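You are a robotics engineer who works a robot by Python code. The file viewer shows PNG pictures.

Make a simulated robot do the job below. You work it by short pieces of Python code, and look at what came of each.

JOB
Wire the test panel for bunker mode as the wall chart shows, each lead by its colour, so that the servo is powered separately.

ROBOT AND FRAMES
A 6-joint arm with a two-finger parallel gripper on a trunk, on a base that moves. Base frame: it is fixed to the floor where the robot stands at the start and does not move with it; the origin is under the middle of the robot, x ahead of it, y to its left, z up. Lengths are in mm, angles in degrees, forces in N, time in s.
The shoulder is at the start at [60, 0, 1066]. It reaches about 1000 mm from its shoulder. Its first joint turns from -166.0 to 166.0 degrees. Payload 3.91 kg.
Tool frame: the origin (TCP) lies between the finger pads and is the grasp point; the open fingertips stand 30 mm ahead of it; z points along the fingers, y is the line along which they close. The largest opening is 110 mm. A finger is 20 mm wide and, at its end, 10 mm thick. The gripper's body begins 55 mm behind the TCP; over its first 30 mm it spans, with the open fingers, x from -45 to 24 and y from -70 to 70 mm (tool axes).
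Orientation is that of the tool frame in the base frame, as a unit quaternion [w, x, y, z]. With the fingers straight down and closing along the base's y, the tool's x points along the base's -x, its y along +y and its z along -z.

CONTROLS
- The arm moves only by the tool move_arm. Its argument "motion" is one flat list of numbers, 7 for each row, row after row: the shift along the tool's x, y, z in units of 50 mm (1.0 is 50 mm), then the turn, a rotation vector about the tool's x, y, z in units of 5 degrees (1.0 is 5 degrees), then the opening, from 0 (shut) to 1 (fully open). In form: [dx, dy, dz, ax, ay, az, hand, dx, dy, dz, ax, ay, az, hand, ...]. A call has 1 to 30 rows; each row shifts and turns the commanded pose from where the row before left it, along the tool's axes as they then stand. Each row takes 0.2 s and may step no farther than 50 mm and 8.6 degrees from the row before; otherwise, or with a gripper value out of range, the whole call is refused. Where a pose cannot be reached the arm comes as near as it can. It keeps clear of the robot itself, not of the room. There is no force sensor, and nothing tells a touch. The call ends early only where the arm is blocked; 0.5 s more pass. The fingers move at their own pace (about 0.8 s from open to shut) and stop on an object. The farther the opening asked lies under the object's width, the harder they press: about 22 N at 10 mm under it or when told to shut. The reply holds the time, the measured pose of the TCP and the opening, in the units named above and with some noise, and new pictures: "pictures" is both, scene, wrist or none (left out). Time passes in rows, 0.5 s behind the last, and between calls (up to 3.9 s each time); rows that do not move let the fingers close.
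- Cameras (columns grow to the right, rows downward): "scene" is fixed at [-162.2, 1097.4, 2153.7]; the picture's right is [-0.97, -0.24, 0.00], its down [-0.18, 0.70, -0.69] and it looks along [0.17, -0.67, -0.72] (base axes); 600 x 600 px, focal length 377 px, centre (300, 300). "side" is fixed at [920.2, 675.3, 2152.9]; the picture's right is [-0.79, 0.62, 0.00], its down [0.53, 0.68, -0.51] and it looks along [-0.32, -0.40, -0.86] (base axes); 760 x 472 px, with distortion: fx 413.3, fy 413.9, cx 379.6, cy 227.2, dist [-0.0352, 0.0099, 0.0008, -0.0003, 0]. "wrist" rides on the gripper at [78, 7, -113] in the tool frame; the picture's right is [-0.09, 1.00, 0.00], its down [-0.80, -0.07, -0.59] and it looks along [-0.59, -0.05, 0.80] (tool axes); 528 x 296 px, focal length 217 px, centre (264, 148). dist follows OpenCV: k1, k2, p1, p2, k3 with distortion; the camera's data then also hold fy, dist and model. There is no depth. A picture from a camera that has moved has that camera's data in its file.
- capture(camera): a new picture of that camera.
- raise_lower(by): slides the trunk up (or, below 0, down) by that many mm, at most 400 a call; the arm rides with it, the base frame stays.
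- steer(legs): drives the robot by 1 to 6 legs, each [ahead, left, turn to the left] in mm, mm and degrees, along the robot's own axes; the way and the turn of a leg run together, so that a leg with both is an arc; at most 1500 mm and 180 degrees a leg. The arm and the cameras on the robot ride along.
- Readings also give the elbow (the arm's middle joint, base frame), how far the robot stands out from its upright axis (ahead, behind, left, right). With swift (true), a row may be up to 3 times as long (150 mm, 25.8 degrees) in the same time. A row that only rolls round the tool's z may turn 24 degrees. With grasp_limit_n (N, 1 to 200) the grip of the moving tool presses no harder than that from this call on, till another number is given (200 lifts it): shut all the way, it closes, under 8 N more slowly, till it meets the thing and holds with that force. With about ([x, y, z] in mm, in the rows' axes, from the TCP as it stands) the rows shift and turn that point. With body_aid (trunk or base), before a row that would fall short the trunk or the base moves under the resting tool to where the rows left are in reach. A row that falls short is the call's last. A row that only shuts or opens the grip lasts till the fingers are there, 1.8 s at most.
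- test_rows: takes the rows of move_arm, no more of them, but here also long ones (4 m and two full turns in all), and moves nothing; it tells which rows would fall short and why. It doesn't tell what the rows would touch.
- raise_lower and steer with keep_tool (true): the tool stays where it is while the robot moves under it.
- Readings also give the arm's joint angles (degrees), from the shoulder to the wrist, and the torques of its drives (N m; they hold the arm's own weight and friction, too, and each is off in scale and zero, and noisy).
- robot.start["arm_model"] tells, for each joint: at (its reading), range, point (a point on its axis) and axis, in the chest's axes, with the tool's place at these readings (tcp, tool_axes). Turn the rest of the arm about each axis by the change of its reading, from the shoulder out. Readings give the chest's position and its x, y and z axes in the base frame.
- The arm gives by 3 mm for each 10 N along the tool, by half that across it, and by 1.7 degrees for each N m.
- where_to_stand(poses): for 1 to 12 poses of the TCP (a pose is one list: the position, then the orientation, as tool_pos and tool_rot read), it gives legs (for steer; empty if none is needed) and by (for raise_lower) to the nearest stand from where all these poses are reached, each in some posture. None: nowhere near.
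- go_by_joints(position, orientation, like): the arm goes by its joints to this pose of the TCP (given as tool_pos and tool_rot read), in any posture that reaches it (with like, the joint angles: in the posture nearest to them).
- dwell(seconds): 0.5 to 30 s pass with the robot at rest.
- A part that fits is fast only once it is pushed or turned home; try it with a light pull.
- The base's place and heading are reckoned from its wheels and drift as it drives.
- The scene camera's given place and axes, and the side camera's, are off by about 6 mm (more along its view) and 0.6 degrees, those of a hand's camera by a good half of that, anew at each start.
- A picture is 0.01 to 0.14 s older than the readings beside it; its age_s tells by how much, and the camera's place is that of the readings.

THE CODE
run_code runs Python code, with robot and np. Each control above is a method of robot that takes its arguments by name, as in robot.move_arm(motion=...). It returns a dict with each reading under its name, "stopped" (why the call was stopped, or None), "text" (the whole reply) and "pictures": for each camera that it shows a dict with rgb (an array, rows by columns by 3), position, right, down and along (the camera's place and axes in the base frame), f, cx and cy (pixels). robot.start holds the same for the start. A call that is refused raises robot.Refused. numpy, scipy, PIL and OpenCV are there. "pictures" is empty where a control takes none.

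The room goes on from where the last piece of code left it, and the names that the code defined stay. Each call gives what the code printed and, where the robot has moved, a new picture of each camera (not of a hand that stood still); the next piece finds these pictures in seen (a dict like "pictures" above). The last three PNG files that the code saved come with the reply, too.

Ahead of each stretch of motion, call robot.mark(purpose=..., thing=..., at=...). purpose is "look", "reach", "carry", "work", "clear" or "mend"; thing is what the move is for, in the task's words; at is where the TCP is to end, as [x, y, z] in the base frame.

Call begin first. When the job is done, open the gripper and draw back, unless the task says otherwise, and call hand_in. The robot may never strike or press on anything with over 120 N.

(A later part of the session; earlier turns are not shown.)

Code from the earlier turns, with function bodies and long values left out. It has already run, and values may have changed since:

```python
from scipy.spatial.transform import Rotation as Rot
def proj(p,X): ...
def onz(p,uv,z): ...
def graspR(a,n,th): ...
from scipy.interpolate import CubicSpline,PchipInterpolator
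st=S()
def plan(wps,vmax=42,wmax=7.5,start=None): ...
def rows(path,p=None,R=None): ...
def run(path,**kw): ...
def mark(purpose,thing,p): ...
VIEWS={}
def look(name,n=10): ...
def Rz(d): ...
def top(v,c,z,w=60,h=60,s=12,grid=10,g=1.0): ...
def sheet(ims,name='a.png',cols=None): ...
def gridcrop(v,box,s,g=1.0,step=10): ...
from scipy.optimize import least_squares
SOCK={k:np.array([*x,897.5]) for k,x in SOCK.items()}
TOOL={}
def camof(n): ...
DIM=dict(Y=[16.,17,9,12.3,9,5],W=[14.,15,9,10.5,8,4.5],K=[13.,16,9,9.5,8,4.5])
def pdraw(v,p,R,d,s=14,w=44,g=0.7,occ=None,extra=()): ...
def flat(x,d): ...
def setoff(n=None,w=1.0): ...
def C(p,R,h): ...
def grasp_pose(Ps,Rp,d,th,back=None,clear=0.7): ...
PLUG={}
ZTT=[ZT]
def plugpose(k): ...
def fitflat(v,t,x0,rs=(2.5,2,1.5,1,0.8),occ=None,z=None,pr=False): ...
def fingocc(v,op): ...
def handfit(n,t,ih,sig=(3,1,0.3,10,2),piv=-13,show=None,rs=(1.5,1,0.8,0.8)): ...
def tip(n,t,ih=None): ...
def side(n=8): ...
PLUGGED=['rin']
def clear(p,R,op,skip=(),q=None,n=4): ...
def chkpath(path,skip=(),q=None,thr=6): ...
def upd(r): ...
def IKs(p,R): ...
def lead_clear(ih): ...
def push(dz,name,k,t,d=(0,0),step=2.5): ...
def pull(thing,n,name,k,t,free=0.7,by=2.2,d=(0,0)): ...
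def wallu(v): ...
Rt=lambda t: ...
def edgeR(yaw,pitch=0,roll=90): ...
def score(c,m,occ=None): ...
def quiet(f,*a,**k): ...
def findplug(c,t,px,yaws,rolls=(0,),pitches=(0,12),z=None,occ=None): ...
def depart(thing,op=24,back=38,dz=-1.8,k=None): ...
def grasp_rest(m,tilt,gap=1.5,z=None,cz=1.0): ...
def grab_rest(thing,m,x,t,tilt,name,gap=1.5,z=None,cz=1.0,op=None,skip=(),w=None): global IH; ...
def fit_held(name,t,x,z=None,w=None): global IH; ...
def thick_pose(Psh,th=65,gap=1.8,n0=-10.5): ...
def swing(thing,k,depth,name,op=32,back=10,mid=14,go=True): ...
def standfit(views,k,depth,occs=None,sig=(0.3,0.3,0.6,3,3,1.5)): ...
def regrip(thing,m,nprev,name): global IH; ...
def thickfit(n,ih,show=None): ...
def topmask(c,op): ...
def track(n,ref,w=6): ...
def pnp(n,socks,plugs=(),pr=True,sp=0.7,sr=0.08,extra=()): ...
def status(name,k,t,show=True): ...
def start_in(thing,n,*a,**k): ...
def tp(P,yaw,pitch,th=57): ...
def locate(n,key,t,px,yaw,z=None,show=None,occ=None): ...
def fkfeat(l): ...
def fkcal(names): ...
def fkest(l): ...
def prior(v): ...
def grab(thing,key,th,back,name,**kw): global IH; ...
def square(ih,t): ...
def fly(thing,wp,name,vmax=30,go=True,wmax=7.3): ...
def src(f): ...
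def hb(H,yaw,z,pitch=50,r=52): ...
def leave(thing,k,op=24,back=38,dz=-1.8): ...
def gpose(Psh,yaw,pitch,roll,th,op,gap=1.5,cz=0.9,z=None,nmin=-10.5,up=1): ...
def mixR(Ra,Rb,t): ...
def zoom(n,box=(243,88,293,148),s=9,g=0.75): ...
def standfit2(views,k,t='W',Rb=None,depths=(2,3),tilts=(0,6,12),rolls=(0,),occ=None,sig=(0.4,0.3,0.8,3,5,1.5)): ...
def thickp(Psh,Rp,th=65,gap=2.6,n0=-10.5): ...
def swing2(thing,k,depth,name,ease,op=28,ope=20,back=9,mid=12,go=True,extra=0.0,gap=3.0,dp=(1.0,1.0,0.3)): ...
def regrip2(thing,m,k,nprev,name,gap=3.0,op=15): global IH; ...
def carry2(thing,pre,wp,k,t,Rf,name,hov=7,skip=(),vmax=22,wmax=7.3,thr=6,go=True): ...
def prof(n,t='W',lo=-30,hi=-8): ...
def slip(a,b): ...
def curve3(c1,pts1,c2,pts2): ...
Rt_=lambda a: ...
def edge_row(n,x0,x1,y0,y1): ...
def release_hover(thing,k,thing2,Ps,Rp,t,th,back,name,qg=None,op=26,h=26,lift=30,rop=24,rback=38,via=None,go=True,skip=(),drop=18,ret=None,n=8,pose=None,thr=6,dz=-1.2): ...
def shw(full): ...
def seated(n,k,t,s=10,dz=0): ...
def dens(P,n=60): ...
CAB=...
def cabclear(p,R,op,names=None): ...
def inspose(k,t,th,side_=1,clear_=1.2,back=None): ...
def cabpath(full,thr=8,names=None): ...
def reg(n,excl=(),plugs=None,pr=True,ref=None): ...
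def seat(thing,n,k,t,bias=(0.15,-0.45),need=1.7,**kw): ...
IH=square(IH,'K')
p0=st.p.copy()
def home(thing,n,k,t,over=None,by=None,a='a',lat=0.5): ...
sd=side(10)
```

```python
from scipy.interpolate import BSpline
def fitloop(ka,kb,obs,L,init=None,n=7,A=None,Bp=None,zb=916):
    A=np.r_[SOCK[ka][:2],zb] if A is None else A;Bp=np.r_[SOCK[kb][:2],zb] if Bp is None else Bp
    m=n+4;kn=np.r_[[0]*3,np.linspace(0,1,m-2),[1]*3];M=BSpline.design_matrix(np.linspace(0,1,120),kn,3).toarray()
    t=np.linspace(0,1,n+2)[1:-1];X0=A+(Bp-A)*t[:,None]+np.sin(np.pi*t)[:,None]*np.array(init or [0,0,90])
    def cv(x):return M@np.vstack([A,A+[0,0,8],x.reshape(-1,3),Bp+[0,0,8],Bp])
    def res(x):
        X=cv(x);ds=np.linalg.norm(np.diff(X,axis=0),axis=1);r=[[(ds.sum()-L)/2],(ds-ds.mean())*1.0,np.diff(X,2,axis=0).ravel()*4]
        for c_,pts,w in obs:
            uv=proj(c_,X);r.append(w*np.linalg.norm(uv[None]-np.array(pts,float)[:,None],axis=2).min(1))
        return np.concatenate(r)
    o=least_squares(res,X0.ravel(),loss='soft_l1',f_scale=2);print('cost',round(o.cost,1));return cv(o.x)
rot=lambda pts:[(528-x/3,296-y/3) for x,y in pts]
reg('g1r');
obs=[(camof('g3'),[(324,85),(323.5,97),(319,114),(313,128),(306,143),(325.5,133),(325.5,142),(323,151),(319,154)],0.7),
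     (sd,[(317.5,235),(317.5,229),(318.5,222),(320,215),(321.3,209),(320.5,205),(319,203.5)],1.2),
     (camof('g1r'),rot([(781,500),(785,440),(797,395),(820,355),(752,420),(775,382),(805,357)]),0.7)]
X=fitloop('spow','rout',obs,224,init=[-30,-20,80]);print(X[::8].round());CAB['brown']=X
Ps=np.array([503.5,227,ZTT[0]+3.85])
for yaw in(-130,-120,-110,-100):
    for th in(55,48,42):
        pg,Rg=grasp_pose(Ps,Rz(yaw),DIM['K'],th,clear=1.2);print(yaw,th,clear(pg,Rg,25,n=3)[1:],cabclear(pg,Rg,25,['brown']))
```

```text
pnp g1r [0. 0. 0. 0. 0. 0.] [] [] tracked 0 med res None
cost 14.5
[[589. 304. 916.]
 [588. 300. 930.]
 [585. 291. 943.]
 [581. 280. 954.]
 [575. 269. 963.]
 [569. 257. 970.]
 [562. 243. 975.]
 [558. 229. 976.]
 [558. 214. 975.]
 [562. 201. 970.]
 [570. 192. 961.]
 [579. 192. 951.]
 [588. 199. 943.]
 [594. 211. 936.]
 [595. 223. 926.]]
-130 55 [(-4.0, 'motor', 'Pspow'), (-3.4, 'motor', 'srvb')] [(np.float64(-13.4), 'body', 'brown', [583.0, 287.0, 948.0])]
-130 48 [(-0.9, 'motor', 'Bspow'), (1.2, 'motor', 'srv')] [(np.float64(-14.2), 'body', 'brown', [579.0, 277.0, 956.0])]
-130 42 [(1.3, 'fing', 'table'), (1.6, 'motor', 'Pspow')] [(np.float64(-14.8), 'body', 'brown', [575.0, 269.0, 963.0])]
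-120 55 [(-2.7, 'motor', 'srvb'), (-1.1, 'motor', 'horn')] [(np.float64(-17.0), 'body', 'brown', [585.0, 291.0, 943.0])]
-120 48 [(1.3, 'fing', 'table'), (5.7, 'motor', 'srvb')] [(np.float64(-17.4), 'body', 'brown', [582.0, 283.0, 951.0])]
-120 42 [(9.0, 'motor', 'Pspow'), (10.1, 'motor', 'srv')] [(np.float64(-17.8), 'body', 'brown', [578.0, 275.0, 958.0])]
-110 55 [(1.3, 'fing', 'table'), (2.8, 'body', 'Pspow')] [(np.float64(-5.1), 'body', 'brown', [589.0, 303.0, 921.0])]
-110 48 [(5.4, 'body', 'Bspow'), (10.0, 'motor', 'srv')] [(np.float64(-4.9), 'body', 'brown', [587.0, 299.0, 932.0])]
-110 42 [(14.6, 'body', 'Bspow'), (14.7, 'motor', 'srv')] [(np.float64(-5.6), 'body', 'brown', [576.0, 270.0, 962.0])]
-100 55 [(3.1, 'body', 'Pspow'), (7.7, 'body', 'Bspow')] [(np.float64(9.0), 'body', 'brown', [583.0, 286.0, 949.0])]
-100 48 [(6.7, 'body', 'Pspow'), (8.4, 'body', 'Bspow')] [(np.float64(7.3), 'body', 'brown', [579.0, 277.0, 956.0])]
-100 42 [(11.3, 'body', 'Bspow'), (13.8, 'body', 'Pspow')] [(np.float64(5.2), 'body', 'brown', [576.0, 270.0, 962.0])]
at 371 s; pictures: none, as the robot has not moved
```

```python
x,m=findplug(camof('g4c'),'K',(219.5,153),[-140,-130,-120],rolls=(0,),pitches=(0,))
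c=camof('g4c');ims=[pdraw(c,*m,s=12)]
for yaw in(-125,-135):
    m2=flat([503,226,ZTT[0]+3.85,yaw],DIM['K']);ims.append(pdraw(c,*m2,s=12))
sheet(ims)
print([onz(sd,q,863).round() for q in[(342.3,221.8),(338.6,225.6),(335,229),(331,233.5)]])
for yaw in(-130,-125,-120):
    for th in(44,42,40,38):
        pg,Rg=grasp_pose(Ps,Rz(yaw),DIM['K'],th,clear=1.2);print(yaw,th,[x for x in clear(pg,Rg,25,n=5) if x[2]!='table'])
for th in(44,42,40,38):
    pi_,Ri=inspose('cservo','K',th);qs=IKs(pi_,Ri);print(th,clear(pi_,Ri,12,n=5,q=qs[0]),qs[0].round())
```

```text
0.72 [ 500.4   228.01 -144.81    9.62   -8.4 ]
0.51 [ 500.8   224.78 -120.1     5.3    -4.1 ]
0.5 [ 501.    225.26 -121.04    6.06   -5.22]
[array([496., 222., 863.]), array([511., 235., 863.]), array([526., 247., 863.]), array([543., 263., 863.])]
-130 44 [(-1.6, 'motor', 'Bspow'), (-0.6, 'motor', 'Pspow'), (7.2, 'motor', 'srv'), (12.1, 'fing', 'board')]
-130 42 [(-1.7, 'motor', 'Bspow'), (1.6, 'motor', 'Pspow'), (10.1, 'motor', 'srv'), (12.5, 'fing', 'board')]
-130 40 [(0.9, 'motor', 'Bspow'), (2.8, 'motor', 'Pspow'), (12.9, 'fing', 'board'), (13.0, 'motor', 'srv')]
-130 38 [(3.9, 'motor', 'Bspow'), (5.4, 'motor', 'Pspow'), (13.3, 'fing', 'board'), (14.9, 'body', 'Brout')]
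-125 44 [(-0.3, 'motor', 'Pspow'), (3.4, 'motor', 'Bspow'), (7.2, 'motor', 'srv'), (12.7, 'fing', 'board')]
-125 42 [(2.6, 'motor', 'Pspow'), (3.0, 'motor', 'Bspow'), (10.1, 'motor', 'srv'), (13.1, 'fing', 'board')]
-125 40 [(3.4, 'motor', 'Bspow'), (3.7, 'motor', 'Pspow'), (13.0, 'motor', 'srv'), (13.4, 'fing', 'board')]
-125 38 [(5.7, 'motor', 'Pspow'), (5.9, 'motor', 'Bspow'), (13.8, 'fing', 'board'), (15.8, 'motor', 'srv')]
-120 44 [(7.2, 'motor', 'srv'), (8.7, 'motor', 'Pspow'), (12.6, 'motor', 'srvb'), (12.8, 'motor', 'Bspow')]
-120 42 [(9.0, 'motor', 'Pspow'), (10.1, 'motor', 'srv'), (12.9, 'motor', 'Bspow'), (13.8, 'fing', 'board')]
-120 40 [(10.4, 'motor', 'Pspow'), (12.8, 'motor', 'Bspow'), (13.0, 'motor', 'srv'), (14.2, 'fing', 'board')]
-120 38 [(11.6, 'motor', 'Pspow'), (13.4, 'motor', 'Bspow'), (14.6, 'fing', 'board'), (15.8, 'motor', 'srv')]
44 [(2.3, 'fing', 'ctl'), (15.5, 'fing', 'Pir'), (19.1, 'fing', 'Bir'), (19.9, 'fing', 'Psound'), (21.4, 'fing', 'rx')] [-23.  55.  87. -46.  67. 142.]
42 [(2.3, 'fing', 'ctl'), (15.3, 'fing', 'Pir'), (19.1, 'fing', 'Bir'), (19.9, 'fing', 'Psound'), (21.0, 'body', 'Blcd')] [-23.  56.  87. -47.  69. 143.]
40 [(2.3, 'fing', 'ctl'), (15.1, 'fing', 'Pir'), (19.1, 'body', 'Blcd'), (19.1, 'fing', 'Bir'), (19.9, 'fing', 'Psound')] [-23.  57.  87. -48.  70. 145.]
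38 [(2.3, 'fing', 'ctl'), (14.9, 'fing', 'Pir'), (17.3, 'body', 'Blcd'), (19.1, 'fing', 'Bir'), (19.9, 'fing', 'Psound')] [-24.  58.  86. -50.  72. 146.]
at 371 s; pictures: a.png
```

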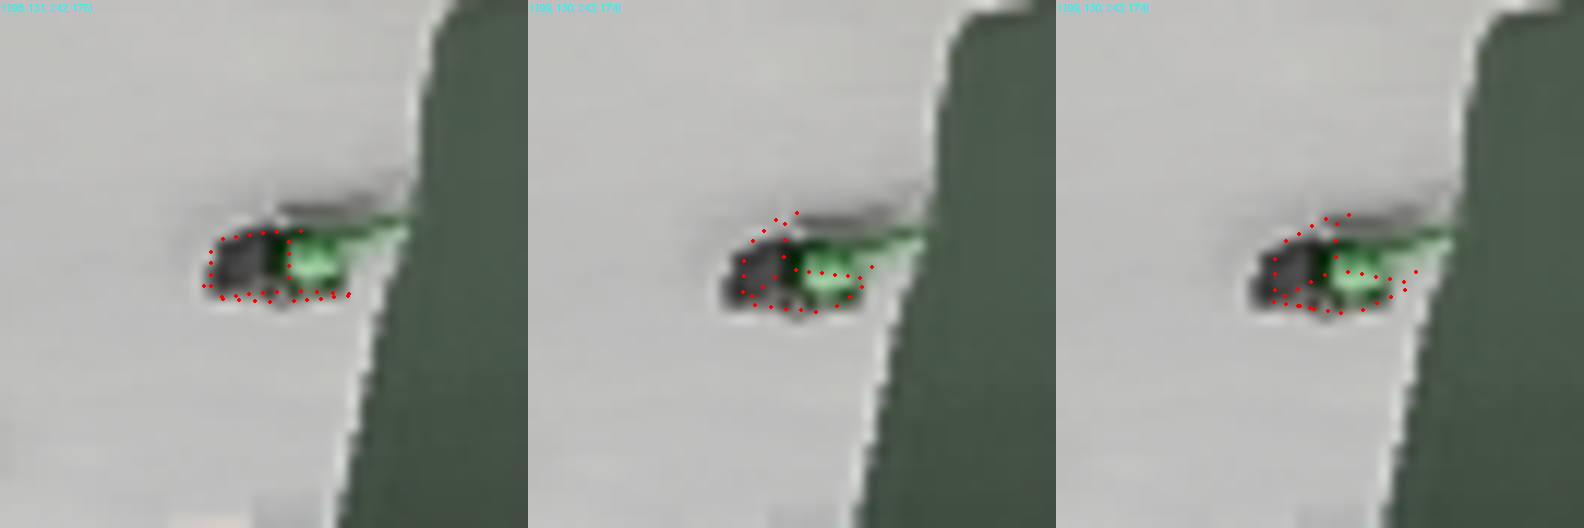

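```python
def tippose(P,yaw,tilt,back,cz=1.3,z=None):
    z=ZTT[0] if z is None else z;a=Rz(yaw)[:,0];R=graspR(a,np.array([0,0,1.]),tilt)
    C0=np.r_[P[:2],z+cz+max(0,-20*np.sin(np.radians(tilt)))]-back*a
    return C0-R@np.array([-10,0,30]),R
CAB['green']=dens([(589,399.5,916),(590,392,935),(590,365,945),(580,325,925),(562,290,892),(543,263,868),(526,247,863),(515,238,865)])
Pg=np.array([500.3,227,0]);pose=tippose(Pg,-141,-5,17)
print(clear(*pose,25),cabclear(*pose,25))
for yw,tl,P_ in((-130,3,(497,228)),(-118,14,(494,230)),(-108,30,(492,231)),(-100,48,(490,232))):
    ps=tippose(np.array(P_),yw,tl,15);print(yw,tl,clear(*ps,14,n=3)[1:],cabclear(*ps,14,['brown']))
st.dp=np.array([1.5,1.0,0.3]);st.dr=np.radians([0,-0.45,0.3])
kw=dict(op=25,rop=22,rback=40,via=(-50,5,32),dz=-1.3,pose=pose,qg=np.array([15,40,100,0,50,-60.]),h=24)
full=release_hover('green lead','sig','green lead',None,None,'K',0,0,'g5',go=False,**kw);cabpath(full,names=['brown','black']);shw(full)
```

```text
[(1.4, 'fing', 'table'), (26.3, 'fing', 'board'), (39.7, 'fing', 'reg'), (54.3, 'fing', 'fins')] [(np.float64(11.9), 'fR', 'green', [515.0, 238.0, 865.0]), (np.float64(15.9), 'motor', 'brown', [560.0, 236.0, 976.0]), (np.float64(40.3), 'wrist', 'black', [595.0, 208.0, 999.0])]
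-130 3 [(32.9, 'fing', 'board'), (44.0, 'body', 'Brout')] [(np.float64(-0.6), 'body', 'brown', [558.0, 212.0, 975.0])]
-118 14 [(33.8, 'fing', 'board'), (35.2, 'body', 'Brout')] [(np.float64(-4.8), 'body', 'brown', [562.0, 243.0, 975.0])]
-108 30 [(34.5, 'body', 'Bspow'), (34.8, 'fing', 'board')] [(np.float64(4.5), 'body', 'brown', [564.0, 247.0, 974.0])]
-100 48 [(18.8, 'body', 'Pspow'), (21.9, 'body', 'Bspow')] [(np.float64(21.5), 'body', 'brown', [579.0, 277.0, 956.0])]
postures [array([ 23.,  39., 101.,   7.,  38., -68.])] grasp clearance [(1.4, 'fing', 'table'), (26.3, 'fing', 'board'), (39.7, 'fing', 'reg'), (54.3, 'fing', 'fins')]
rows 23 qmin [-21.  30.  99. -42.  38. -68.] qmax [ 23.  46. 107.   7.  59. 140.] end [ 23.  39. 101.   7.  38. -68.] maxstep 12.0 OK
  near (0, [(3.4, 'fing', 'srv')])
  near (1, [(3.4, 'fing', 'srv')])
[588. 420. 924.] [-0.02 -0.57 -0.82] [ 0.01  0.82 -0.57] 0
[588. 420. 924.] [-0.02 -0.57 -0.82] [ 0.01  0.82 -0.57] 22
[589. 430. 939.] [-0.02 -0.57 -0.82] [ 0.01  0.82 -0.57] 22
[589. 442. 957.] [-0.02 -0.57 -0.82] [ 0.01  0.82 -0.57] 22
[580. 436. 960.] [-0.03 -0.55 -0.84] [-0.07  0.84 -0.54] 22
[566. 426. 965.] [-0.06 -0.51 -0.86] [-0.19  0.85 -0.49] 22
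[553. 415. 969.] [-0.09 -0.48 -0.88] [-0.32  0.85 -0.43] 22
[541. 405. 972.] [-0.11 -0.43 -0.89] [-0.43  0.83 -0.35] 23
[531. 394. 975.] [-0.13 -0.39 -0.91] [-0.54  0.8  -0.27] 23
[521. 382. 977.] [-0.14 -0.35 -0.93] [-0.64  0.74 -0.19] 23
[512. 371. 978.] [-0.15 -0.31 -0.94] [-0.73  0.68 -0.11] 23
[505. 359. 978.] [-0.15 -0.26 -0.95] [-0.81  0.59 -0.04] 23
[498. 347. 978.] [-0.15 -0.22 -0.96] [-0.87  0.49  0.02] 23
[493. 335. 977.] [-0.14 -0.18 -0.97] [-0.93  0.37  0.07] 24
[489. 322. 974.] [-0.13 -0.14 -0.98] [-0.96  0.25  0.09] 24
[487. 309. 971.] [-0.11 -0.1  -0.99] [-0.99  0.12  0.1 ] 24
[487. 296. 967.] [-0.09 -0.07 -0.99] [-1.   -0.02  0.09] 24
[487. 283. 962.] [-0.07 -0.03 -1.  ] [-0.99 -0.15  0.07] 24
[489. 269. 956.] [-0.04 -0.01 -1.  ] [-0.96 -0.28  0.04] 24
[492. 255. 949.] [-0.01  0.02 -1.  ] [-0.91 -0.41 -0.  ] 25
[498. 237. 943.] [ 0.03  0.04 -1.  ] [-0.85 -0.53 -0.04] 25
[502. 229. 934.] [ 0.06  0.05 -1.  ] [-0.78 -0.62 -0.08] 25
[502. 229. 915.] [ 0.06  0.05 -1.  ] [-0.78 -0.62 -0.08] 25
at 371 s; pictures: none, as the robot has not moved
```

```python
kw=dict(op=25,rop=22,rback=46,via=(-52,14,30),dz=-1.3,pose=pose,qg=np.array([15,40,100,0,50,-60.]),h=24)
full=release_hover('green lead','sig','green lead',None,None,'K',0,0,'g5',go=False,**kw);cabpath(full)
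worst=min(cabclear(p+st.dp,R,22)[0][0] for p,R,h in full[3:]);print(worst)
if worst>5:
    full=release_hover('green lead','sig','green lead',None,None,'K',0,0,'g5',go=True,**kw)
    gridcrop(VIEWS['g5'],(200,50,340,185),8,0.8).save('b.png')
```

```text
postures [array([ 23.,  39., 101.,   7.,  38., -68.])] grasp clearance [(1.4, 'fing', 'table'), (26.3, 'fing', 'board'), (39.7, 'fing', 'reg'), (54.3, 'fing', 'fins')]
rows 23 qmin [-22.  29.  99. -42.  38. -68.] qmax [ 23.  46. 108.   7.  60. 140.] end [ 23.  39. 101.   7.  38. -68.] maxstep 13.0 OK
  near (0, [(3.4, 'fing', 'srv')])
  near (1, [(3.4, 'fing', 'srv')])
  cable 0 [(np.float64(6.2), 'fR', 'green', [589.0, 400.0, 916.0])]
14.1
postures [array([ 23.,  39., 101.,   7.,  38., -68.])] grasp clearance [(1.4, 'fing', 'table'), (26.3, 'fing', 'board'), (39.7, 'fing', 'reg'), (54.3, 'fing', 'fins')]
rows 23 qmin [-22.  29.  99. -42.  38. -68.] qmax [ 23.  46. 108.   7.  60. 140.] end [ 23.  39. 101.   7.  38. -68.] maxstep 13.0 OK
  near (0, [(3.4, 'fing', 'srv')])
  near (1, [(3.4, 'fing', 'srv')])
every row is in reach 23
t 372.7 p [589.55 446.8  962.6 ] err [0.53 1.04 0.66] rot err [-0.11 -0.21  0.24] op 21.8 q [-21.7  42.2  98.9 -37.9  59.4 137.1] tq [  1.86 -20.56  -5.66  -0.92   0.49   0.16] chest [  74.45  446.65 1065.6 ]  
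t 377.3 p [502.35 226.83 915.7 ] err [ 0.11 -1.95  0.27] rot err [ 0.08 -0.62  0.23] op 24.8 q [ 22.9  38.7 101.2   7.3  38.  -68.6] tq [  0.48 -19.87  -5.52  -0.77  -0.01   0.24] chest [  74.05  444.86 1065.5 ]  
pnp g5 [-0.09 -0.01  0.04  0.    0.    0.  ] [] ['blu_l'] tracked 0 med res 0.16
at 377 s; pictures: scene, wrist, side, b.png
```

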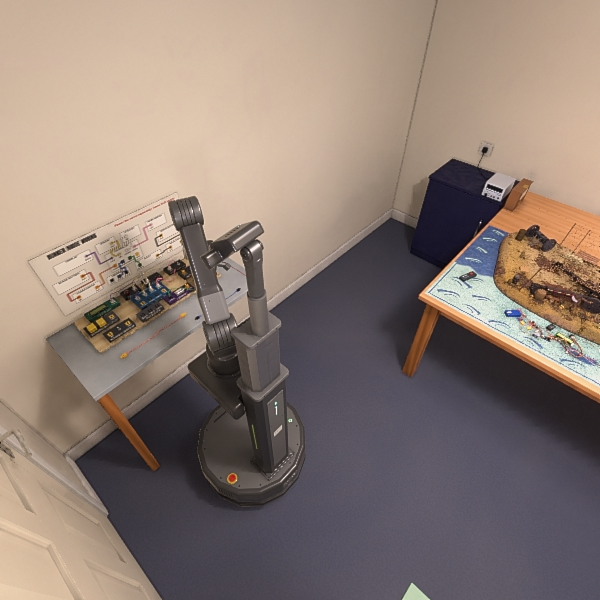

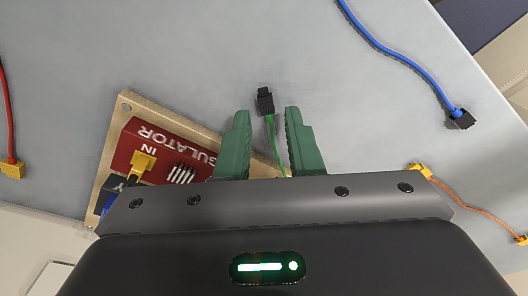

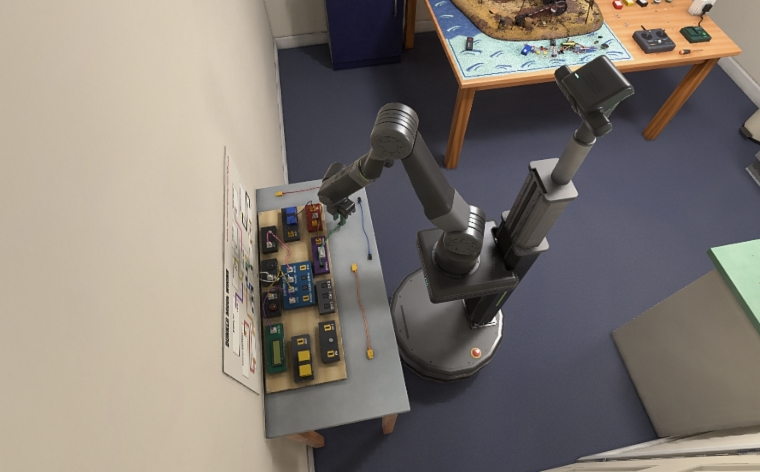

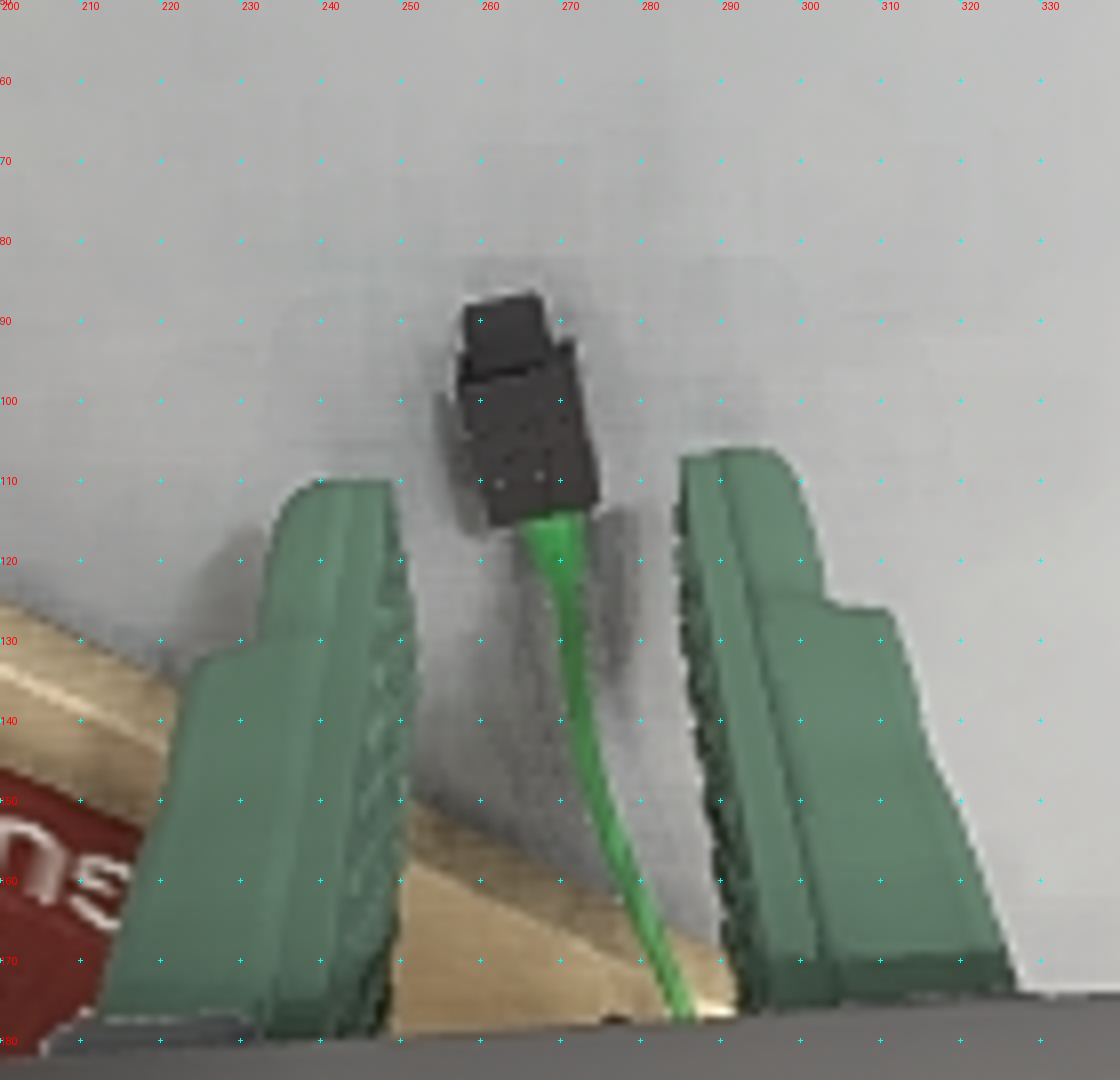

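```python
c=camof('g5');x,m=findplug(c,'K',(265.5,102),[-138,-133],rolls=(0,),pitches=(0,10));ims=[pdraw(c,*m,s=12)]
PLUG['grn_2']=('K',x[:3]);locate('g5','grn_2','K',(265.5,102),-135,show=ims);sheet(ims);print(TOOL['g5'][0]-st.p)
```

```text
0.56 [ 499.47  222.79 -133.72    3.45    2.62]
0.56 [ 499.47  222.77 -133.66    3.71    2.61]
0.56 [ 499.53  222.83 -133.69    2.51    2.59]
grn_2 0.53 [ 499.73  223.1  -134.15]
[ 0.84 -0.82 -0.64]
at 377 s; pictures: a.png
```

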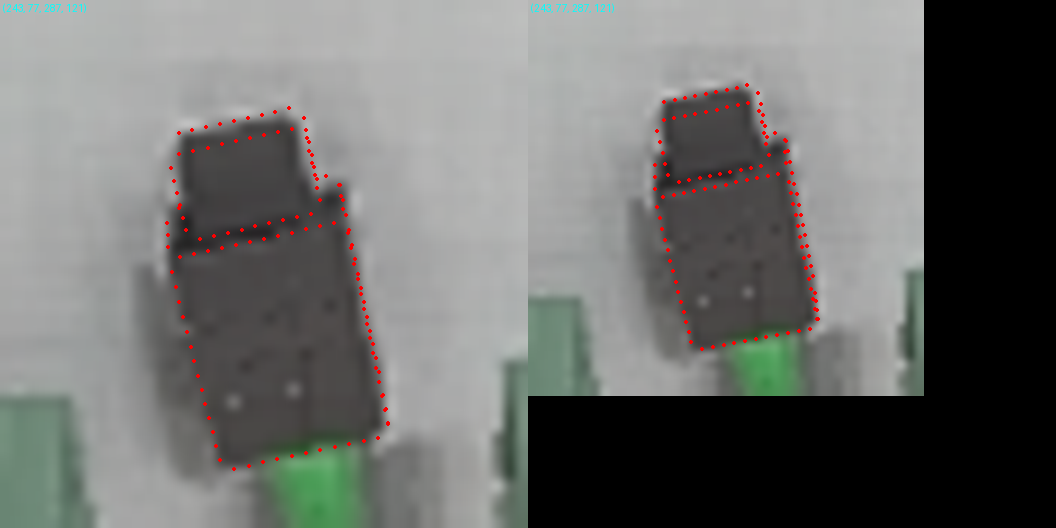

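```python
setoff('g5');P0=np.array([499.6,223.0]);P1=np.array([494.,228.])
a0=C(*tippose(P0,-134,-3,16,cz=1.8),22);hi=(a0[0]+[0,0,9],a0[1],a0[2])
p1=plan([hi,a0],vmax=12,wmax=5)+[(a0[0],a0[1],13.4/110)]
w=[C(*tippose(P0+(P1-P0)*f_,yw,tl,bk,cz=1.9),13.4) for f_,yw,tl,bk in((0.3,-123,2,16),(0.6,-113,11,16),(0.85,-106,26,15.5),(1,-103,40,15),(1,-102,51,14.3))]
# keep the fingertip corner on its line: interpolate in the tip's own terms
keys=np.array([(0,-134,-3,16),(0.3,-123,2,16),(0.6,-113,11,16),(0.85,-106,26,15.5),(1,-103,40,15),(1,-102,51,14.3)]);s=np.r_[0,np.cumsum(np.hypot(*np.diff(keys[:,1:3],axis=0).T))]
kk=PchipInterpolator(s,keys)(np.linspace(0,s[-1],10)[1:]);p2=[C(*tippose(P0+(P1-P0)*k[0],k[1],k[2],k[3],cz=1.9),13.4) for k in kk]
path=p1+p2;chkpath(path,thr=1);cabpath(path,thr=3,names=['brown']);tr=robot.test_rows(motion=rows(path))['text'];print(tr)
if tr.startswith('every'):
    mark('reach','green lead',path[-1][0]);run(path);look('g6',16);reg('g6');gridcrop(VIEWS['g6'],(220,70,320,185),9,0.8).save('b.png')
```

```text
offset [ 0.84 -0.82 -0.64] [ 0.09 -0.45  0.27]
rows 13 qmin [ -0.  40. 101. -69.  34. -74.] qmax [ 23.  53. 115.   6.  55. -16.] end [ -0.  53. 115. -69.  55. -16.] maxstep 13.0 OK
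  cable 4 [(np.float64(0.2), 'body', 'brown', [560.0, 207.0, 973.0])]
  cable 5 [(np.float64(-4.2), 'body', 'brown', [558.0, 220.0, 976.0])]
  cable 6 [(np.float64(-6.2), 'body', 'brown', [560.0, 235.0, 976.0])]
  cable 7 [(np.float64(-3.4), 'body', 'brown', [562.0, 242.0, 975.0])]
  cable 8 [(np.float64(-0.6), 'body', 'brown', [561.0, 238.0, 976.0])]
  cable 9 [(np.float64(1.8), 'body', 'brown', [563.0, 245.0, 974.0])]
every row is in reach
t 381.6 p [501.43 258.48 888.4 ] err [ 1.76 -0.98 -0.46] rot err [-0.18 -0.42  0.19] op 13.6 q [ -0.1  52.7 114.8 -69.8  54.7 -15. ] tq [  1.49 -20.23  -1.97  -0.36   0.69   0.27] chest [  74.3   445.44 1065.5 ]  
pnp g6 [0. 0. 0. 0. 0. 0.] [] [] tracked 0 med res None
at 382 s; pictures: scene, wrist, side, b.png
```

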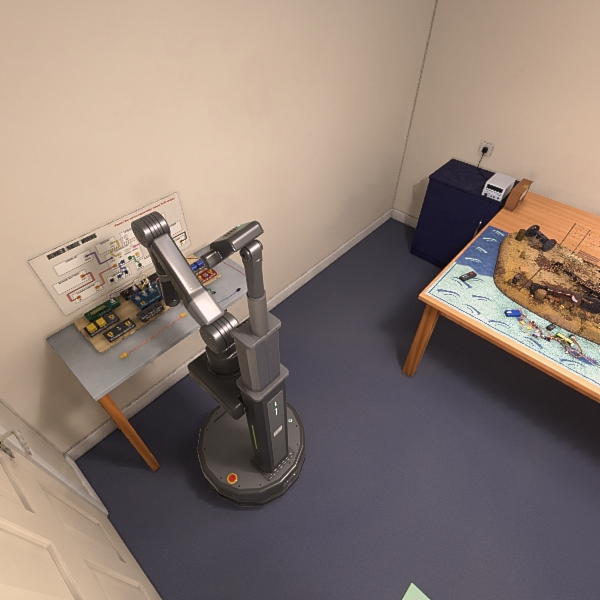

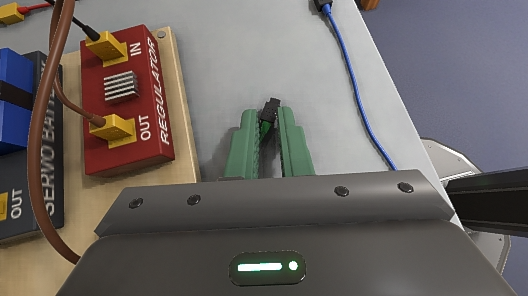

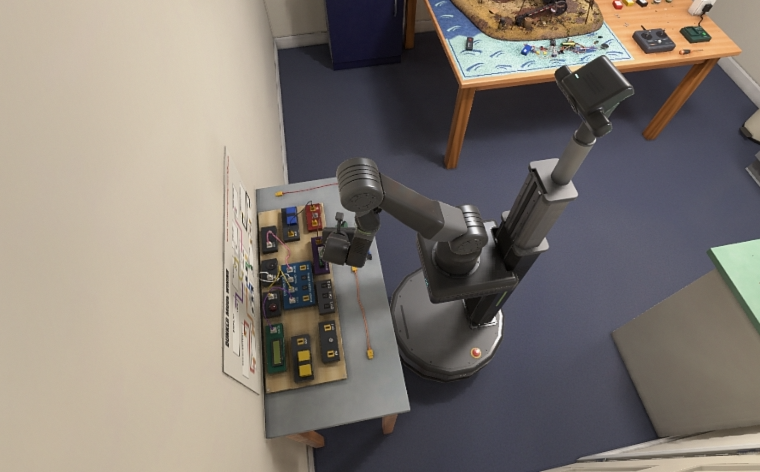

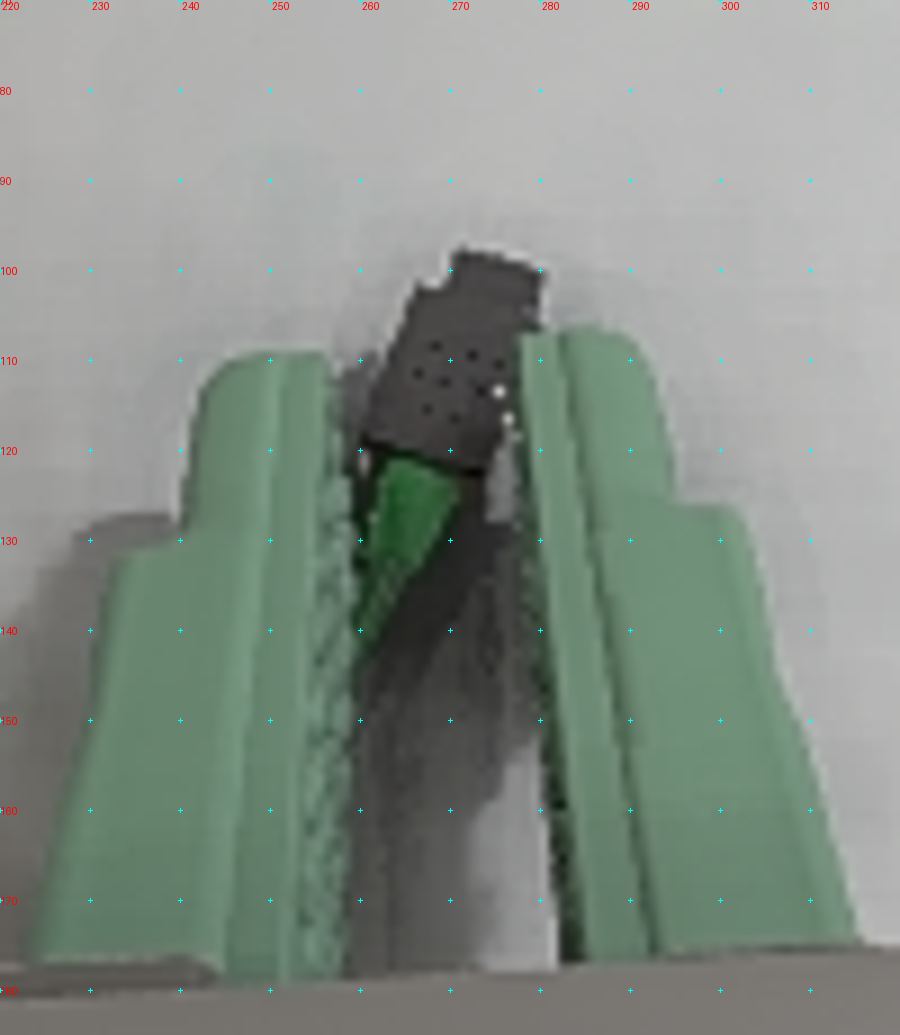

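```python
c=camof('g6');occ=fingocc('g6',13.6);x,m=findplug(c,'K',(270.5,111),[-122,-127],rolls=(0,),pitches=(0,),occ=occ);sheet([pdraw(c,*m,s=14,occ=occ)])
p,R=TOOL['g6'];print(p+R@[-10,0,30],R.T@(m[0]-p),p-st.p)
a=Rz(-102)[:,0];print('along',(m[0]-(p+R@[-10,0,30]))@a,'lateral',(m[0]-p)@R[:,1])
for yaw in(-126,-120,-114):
    for th in(51,47,44):
        pg,Rg=grasp_pose(m[0],Rz(yaw),DIM['K'],th,clear=1.2);print(yaw,th,[x for x in clear(pg,Rg,16,n=4) if x[2]!='table'],cabclear(pg,Rg,16,['brown']))
```

```text
0.53 [ 489.29  225.51 -125.53    3.99    8.17]
0.53 [ 489.29  225.52 -125.58    3.84    8.23]
[497.63 242.96 861.74] [ 3.76  4.51 43.07] [ 1.55  0.28 -0.56]
along 18.79749700065383 lateral 4.507084395735724
-126 51 [(1.1, 'motor', 'srv'), (7.1, 'motor', 'srvb'), (8.1, 'motor', 'Pspow')] [(np.float64(-10.5), 'body', 'brown', [578.0, 275.0, 958.0])]
-126 47 [(3.9, 'motor', 'srv'), (8.8, 'motor', 'Pspow'), (11.8, 'motor', 'Bspow')] [(np.float64(-11.2), 'body', 'brown', [575.0, 269.0, 963.0])]
-126 44 [(8.3, 'motor', 'srv'), (11.0, 'motor', 'Pspow'), (12.2, 'motor', 'Bspow')] [(np.float64(-11.8), 'body', 'brown', [574.0, 266.0, 965.0])]
-120 51 [(6.1, 'motor', 'srvb'), (6.6, 'motor', 'srv'), (9.6, 'motor', 'horn')] [(np.float64(-9.6), 'body', 'brown', [585.0, 293.0, 940.0])]
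-120 47 [(10.2, 'motor', 'srv'), (13.9, 'motor', 'srvb'), (17.5, 'motor', 'horn')] [(np.float64(-8.6), 'body', 'brown', [584.0, 288.0, 946.0])]
-120 44 [(12.9, 'motor', 'srv'), (19.0, 'motor', 'srvb'), (20.9, 'motor', 'Pspow')] [(np.float64(-8.0), 'body', 'brown', [583.0, 286.0, 949.0])]
-114 51 [(8.4, 'body', 'Bspow'), (14.2, 'body', 'Pspow'), (14.6, 'motor', 'srvb')] [(np.float64(0.6), 'body', 'brown', [588.0, 300.0, 930.0])]
-114 47 [(14.7, 'body', 'Bspow'), (18.0, 'motor', 'srv'), (18.8, 'motor', 'srvb')] [(np.float64(1.0), 'body', 'brown', [587.0, 297.0, 935.0])]
-114 44 [(19.6, 'body', 'Bspow'), (20.2, 'motor', 'srv'), (22.5, 'motor', 'srvb')] [(np.float64(1.3), 'body', 'brown', [585.0, 293.0, 940.0])]
at 382 s; pictures: a.png
```

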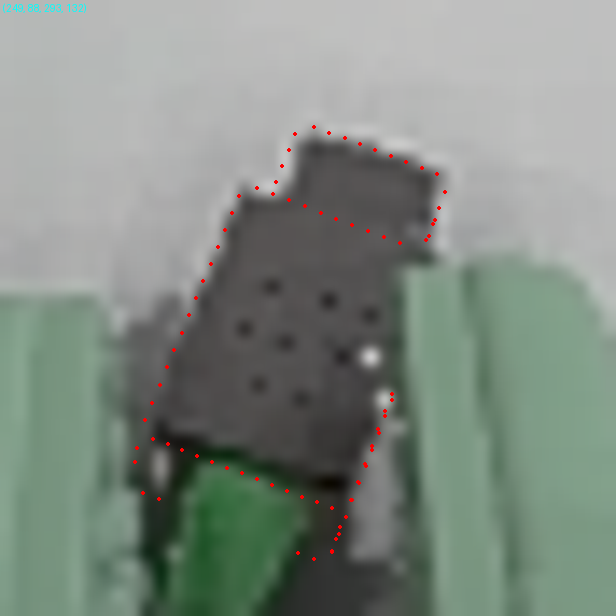

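```python
for P_,yaw in(((489.3,225.5),-126),((488,226.5),-130),((486.5,228),-135),((485,229),-140),((478,236),-142),((470,242),-148),((460,252),-155)):
    for th in(47,44,41):
        pg,Rg=grasp_pose(np.r_[P_,ZTT[0]+3.85],Rz(yaw),DIM['K'],th,clear=1.2,back=20*np.cos(np.radians(th))+0.5);print(P_,yaw,th,[x for x in clear(pg,Rg,20,n=4) if x[2]!='table'],cabclear(pg,Rg,20,['brown'])[0][0])
```

```text
(489.3, 225.5) -126 47 [(3.6, 'motor', 'srv'), (8.5, 'motor', 'Pspow'), (11.9, 'motor', 'Bspow')] -10.3
(489.3, 225.5) -126 44 [(7.8, 'motor', 'srv'), (11.2, 'motor', 'Pspow'), (12.3, 'motor', 'Bspow')] -11.1
(489.3, 225.5) -126 41 [(12.1, 'motor', 'srv'), (14.3, 'motor', 'Bspow'), (14.8, 'motor', 'Pspow')] -11.7
(488, 226.5) -130 47 [(2.7, 'motor', 'srv'), (4.1, 'motor', 'Pspow'), (4.7, 'motor', 'Bspow')] -9.2
(488, 226.5) -130 44 [(6.3, 'motor', 'Bspow'), (7.2, 'motor', 'srv'), (7.5, 'motor', 'Pspow')] -10.0
(488, 226.5) -130 41 [(10.2, 'motor', 'Bspow'), (11.6, 'motor', 'srv'), (11.7, 'motor', 'Pspow')] -10.3
(486.5, 228) -135 47 [(-1.9, 'motor', 'Bspow'), (2.7, 'motor', 'srv'), (3.1, 'motor', 'Pspow')] -8.1
(486.5, 228) -135 44 [(3.2, 'motor', 'Bspow'), (6.2, 'motor', 'Pspow'), (7.2, 'motor', 'srv')] -8.7
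(486.5, 228) -135 41 [(7.0, 'motor', 'Bspow'), (11.4, 'motor', 'Pspow'), (11.6, 'motor', 'srv')] -9.3
(485, 229) -140 47 [(0.1, 'motor', 'Bspow'), (2.7, 'motor', 'srv'), (3.6, 'motor', 'Pspow')] -6.9
(485, 229) -140 44 [(4.2, 'motor', 'Bspow'), (7.2, 'motor', 'Pspow'), (7.2, 'motor', 'srv')] -7.7
(485, 229) -140 41 [(8.6, 'motor', 'Bspow'), (9.4, 'body', 'Brout'), (11.6, 'motor', 'srv')] -8.6
(478, 236) -142 47 [(1.5, 'motor', 'Bspow'), (2.7, 'motor', 'srv'), (3.7, 'motor', 'Pspow')] -5.8
(478, 236) -142 44 [(4.8, 'motor', 'Bspow'), (7.2, 'motor', 'srv'), (8.3, 'motor', 'Pspow')] -6.8
(478, 236) -142 41 [(9.9, 'motor', 'Bspow'), (11.6, 'motor', 'srv'), (13.1, 'motor', 'Pspow')] -7.7
(470, 242) -148 47 [(2.7, 'motor', 'Bspow'), (4.2, 'motor', 'srv'), (6.2, 'motor', 'Pspow')] -3.8
(470, 242) -148 44 [(7.2, 'motor', 'Bspow'), (8.2, 'motor', 'srv'), (11.4, 'motor', 'Pspow')] -4.9
(470, 242) -148 41 [(12.6, 'motor', 'srv'), (12.8, 'motor', 'Bspow'), (16.5, 'motor', 'Pspow')] -6.4
(460, 252) -155 47 [(5.7, 'motor', 'Bspow'), (8.2, 'motor', 'srv'), (9.6, 'motor', 'Pspow')] -6.8
(460, 252) -155 44 [(11.3, 'motor', 'Bspow'), (11.8, 'motor', 'srv'), (15.0, 'motor', 'Pspow')] -6.0
(460, 252) -155 41 [(15.7, 'motor', 'srv'), (17.1, 'motor', 'Bspow'), (20.2, 'motor', 'Pspow')] -5.0
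at 382 s; pictures: none, as the robot has not moved
```

```python
setoff('g6');st.dp[2]=-0.3
w=[C(*tippose(np.array([491.,227.]),-112,46,15,cz=3),21),C(*tippose(np.array([488.,226.5]),-131,42,15.4,cz=4),21)]
path=plan(w,vmax=10,wmax=7);chkpath(path,thr=4);mark('reach','green lead',path[-1][0]);run(path);look('g7',16);reg('g7')
c=camof('g7');occ=fingocc('g7',21);x,m=findplug(c,'K',(268,117),[-128,-135,-140],rolls=(0,),pitches=(0,),occ=occ);sheet([pdraw(c,*m,s=14,occ=occ),gridcrop(VIEWS['g7'],(220,70,320,185),6,0.8)])
```

```text
offset [ 1.55  0.28 -0.56] [-0.21 -0.4   0.2 ]
rows 6 qmin [  0.  52. 100. -65.  54. -26.] qmax [  4.  52. 113. -38.  62. -18.] end [  4.  52. 100. -38.  62. -26.] maxstep 7.0 OK
  near (0, [(2.6, 'fing', 'table')])
  near (1, [(2.9, 'fing', 'table')])
  near (2, [(3.3, 'fing', 'table')])
  near (3, [(3.8, 'fing', 'table')])
  near (4, [(3.9, 'fing', 'table')])
  near (5, [(3.9, 'fing', 'table')])
t 383.4 p [506.26 247.23 892.2 ] err [ 1.41 -0.15 -0.76] rot err [ 0.05 -0.38  0.25] op 20.8 q [  4.3  52.2  99.8 -37.8  61.6 -25.8] tq [  1.49 -22.81  -3.37  -0.82   0.52   0.22] chest [  75.07  446.76 1066.  ]  
pnp g7 [ 0.27  0.51  0.2   0.01  0.   -0.02] [] ['blu_l'] tracked 0 med res 0.15
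0.59 [ 488.89  225.35 -128.3    12.18   -0.  ]
0.55 [ 489.18  225.4  -127.42    6.43    1.66]
0.55 [ 489.17  225.41 -127.51    6.04    1.83]
at 383 s; pictures: scene, wrist, side, a.png
```

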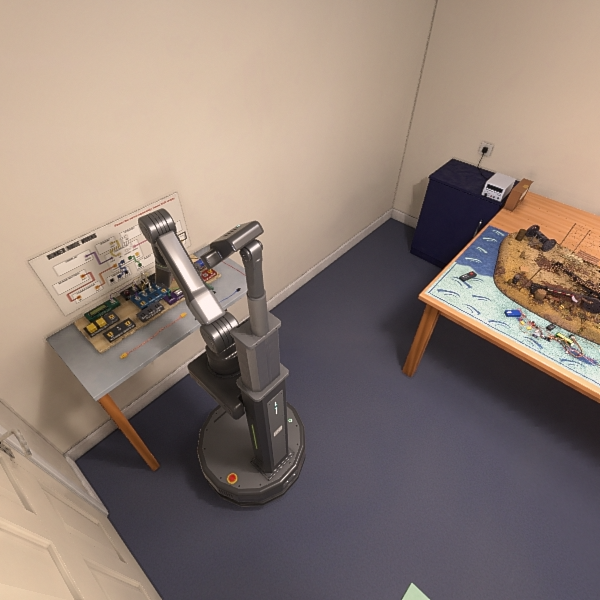

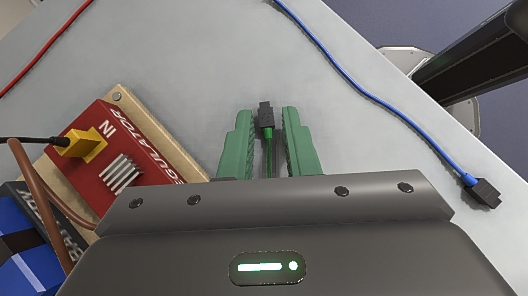

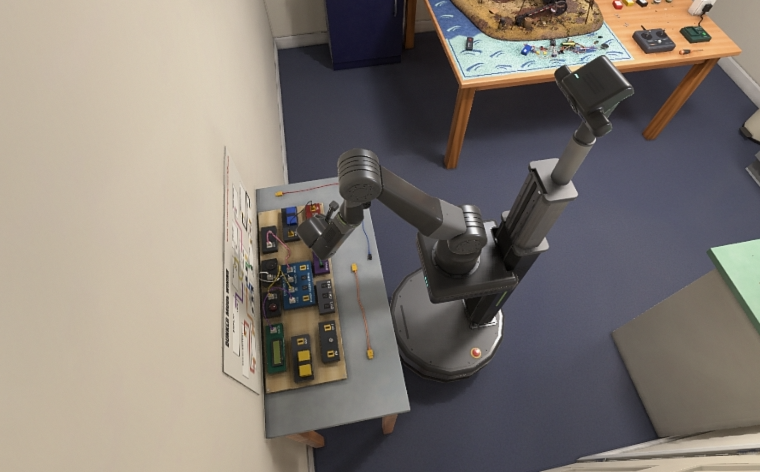

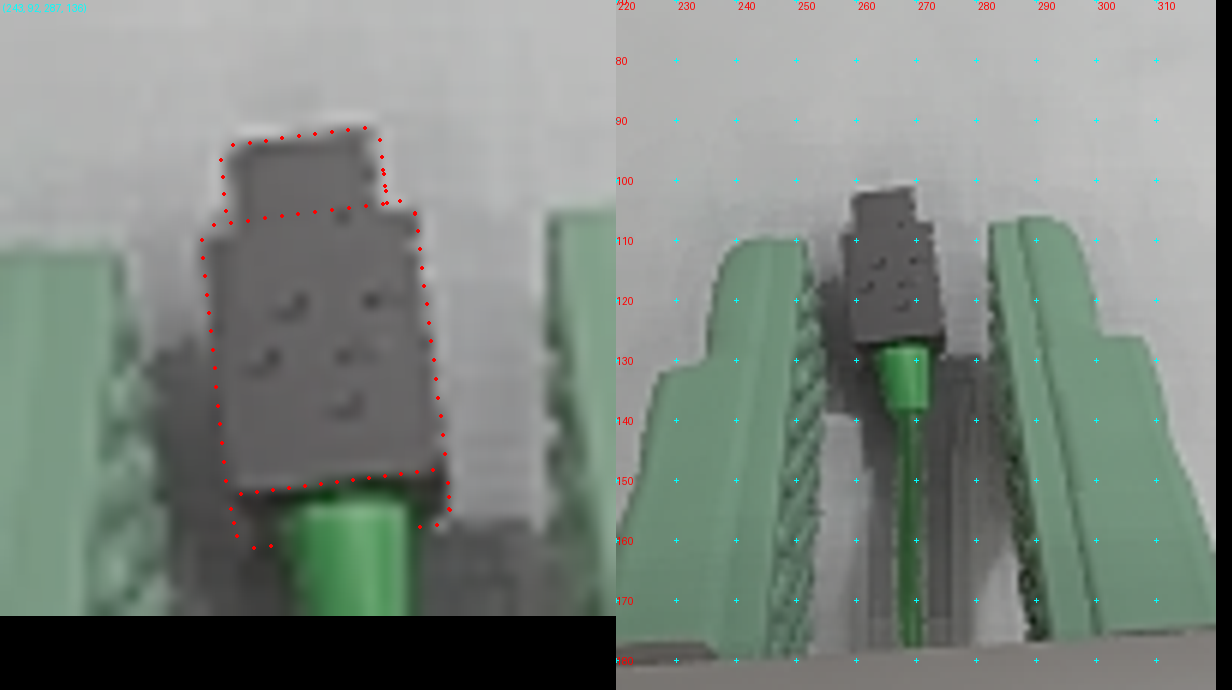

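```python
ims=[];x=locate('g7','grn_2','K',(266,114),-128,show=ims,occ=occ);sheet(ims,'b.png');setoff('g7')
Ps,Rp,d=plugpose('grn_2');pg,Rg=grasp_pose(Ps,Rp,d,44.5,back=14.8,clear=1.1);print(clear(pg,Rg,20,n=5))
c_=C(pg,Rg,21);path=plan([c_],vmax=3,wmax=2)+[c_,(c_[0],c_[1],0.0)];mark('reach','green lead',pg);run(path)
def held(name,key,t):
    global IH
    d=DIM[t];look(name,16);p,R=reg(name);Ps,Rp,_=plugpose(key);print('corner',p+R@[-10,0,30]-[0,0,ZTT[0]])
    c=camof(name);occ=fingocc(name,d[0]);out=[]
    for s_ in(0,1.5,-1.5):
        x0=PLUG[key][1].copy();x0[:2]=(Ps-R[:,1]*((Ps-p)@R[:,1])+s_*Rp[:,0])[:2];x=fitflat(c,t,x0,occ=occ,rs=(1.5,1,0.8));m=flat([x[0],x[1],ZTT[0]+d[2]/2,x[2]],d);out.append((score(c,m,occ),x,m))
    s_,x,m=max(out,key=lambda o:o[0]);IH=[R.T@(m[0]-p),R.T@m[1]];print(round(s_,2),x,IH[0],Rot.from_matrix(IH[1]).as_euler('yxz',degrees=True),'finger over shoulder',lead_clear(IH))
    ims=[pdraw(c,*m,occ=occ)];handfit(name,t,IH,show=ims);sheet(ims)
held('g8','grn_2','K');IH=square(IH,'K')
```

```text
grn_2 0.5 [ 489.01  225.14 -126.59]
offset [ 2.02  0.98 -0.16] [ 0.1  -0.35  0.12]
[(1.2, 'fing', 'table'), (6.8, 'motor', 'srv'), (10.2, 'motor', 'Pspow'), (10.8, 'motor', 'Bspow'), (19.8, 'motor', 'srvb')]
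t 385.1 p [505.13 245.95 890.3 ] err [ 1.03 -1.24  0.96] rot err [ 0.13 -0.18  0.28] op 11.4 q [  3.3  53.1 101.7 -42.7  60.9 -24.5] tq [  0.68 -22.29  -3.05  -0.67   0.63   0.13] chest [  75.03  446.85 1066.  ]  
pnp g8 [ 0.35  0.82  0.2   0.01  0.   -0.02] [] ['blu_l'] tracked 0 med res 0.16
corner [497.46 236.87   1.25]
0.39 [ 489.17  225.95 -126.2 ] [ 1.6   0.18 37.76] [-135.46   -0.31  179.92] finger over shoulder -0.5469751627699287
fit [ 0.49  0.3   0.04  5.31 -1.33] +- [0.11 0.11 0.3  0.77 0.55] n [67] rms 0.87
at 385 s; pictures: scene, wrist, side, b.png, a.png
```

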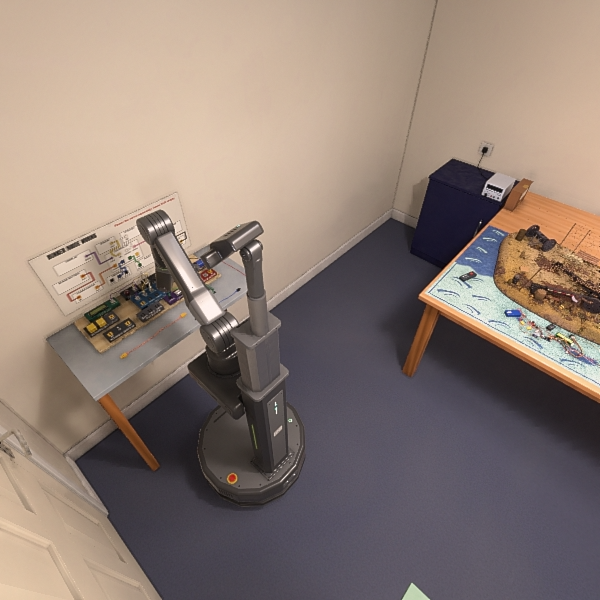

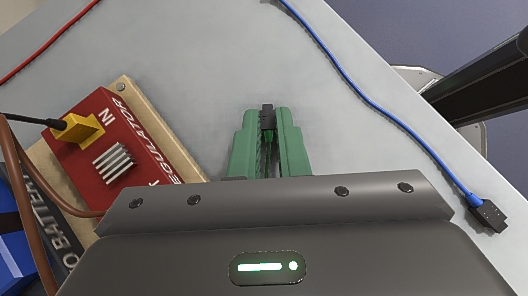

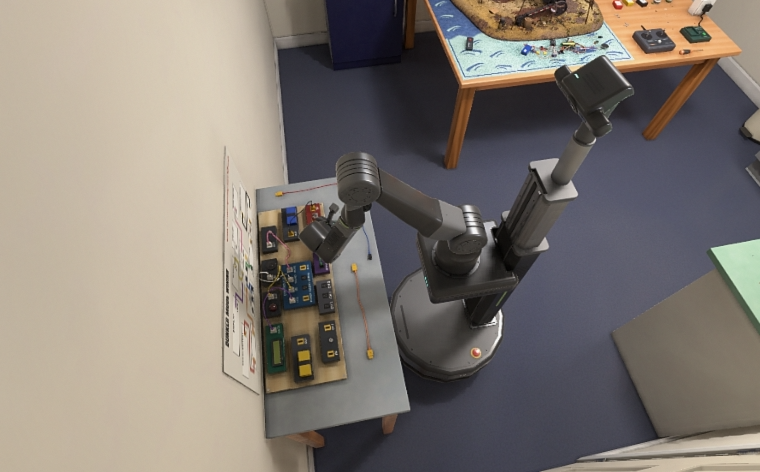

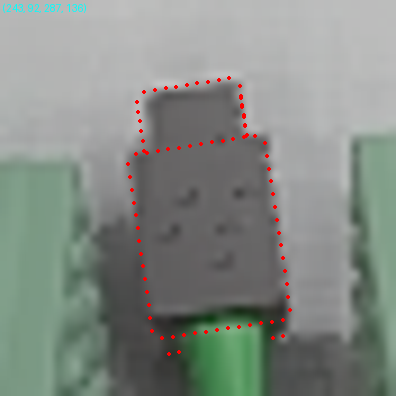

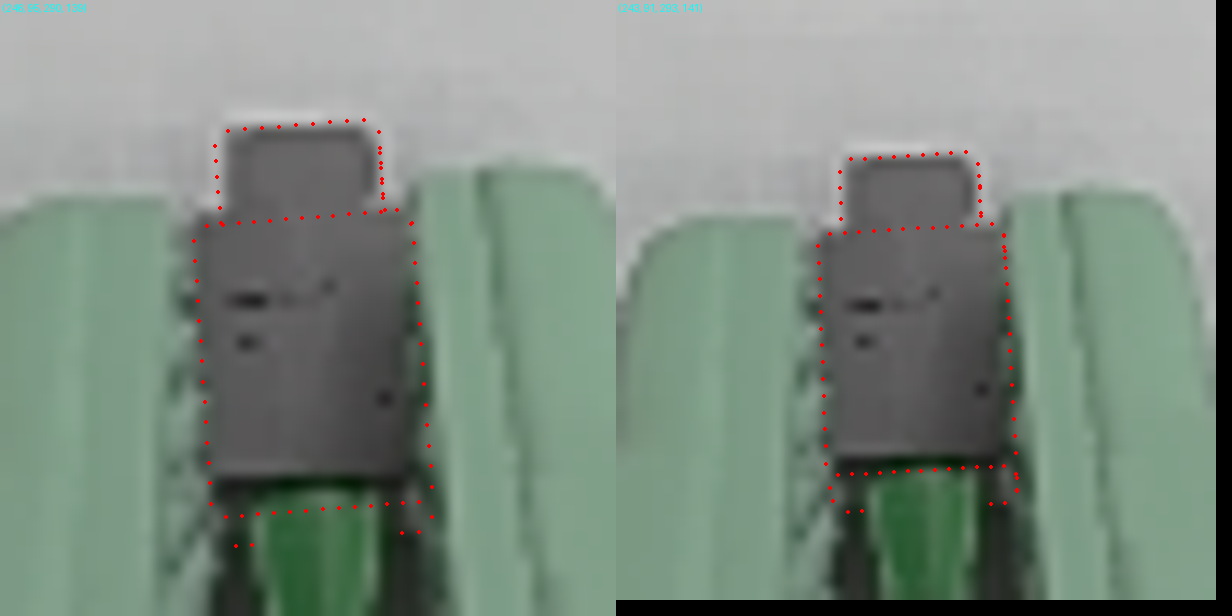

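```python
ims=[top(camof('b6'),(419,138),867.3,w=36,h=26,s=16,g=0.7,grid=5),top(camof('b7'),(419,138),867.3,w=36,h=26,s=16,g=0.7,grid=5),top(camof('b1'),(434,833),867.3,w=36,h=26,s=16,g=0.7,grid=5),top(camof('g8'),(422,381),867.3,w=36,h=26,s=16,g=0.7,grid=5),top(camof('g1r'),(422,381),867.3,w=36,h=26,s=16,g=0.7,grid=5),top(camof('g1'),(434,833),867.3,w=36,h=26,s=16,g=0.5,grid=5)]
sheet(ims,cols=3)
sheet([zoom(n,(250,95,286,150),14,g) for n,g in(('g2',0.45),('g8',0.7),('g4',0.45))],'b.png')
```

```text
at 385 s; pictures: a.png, b.png
```

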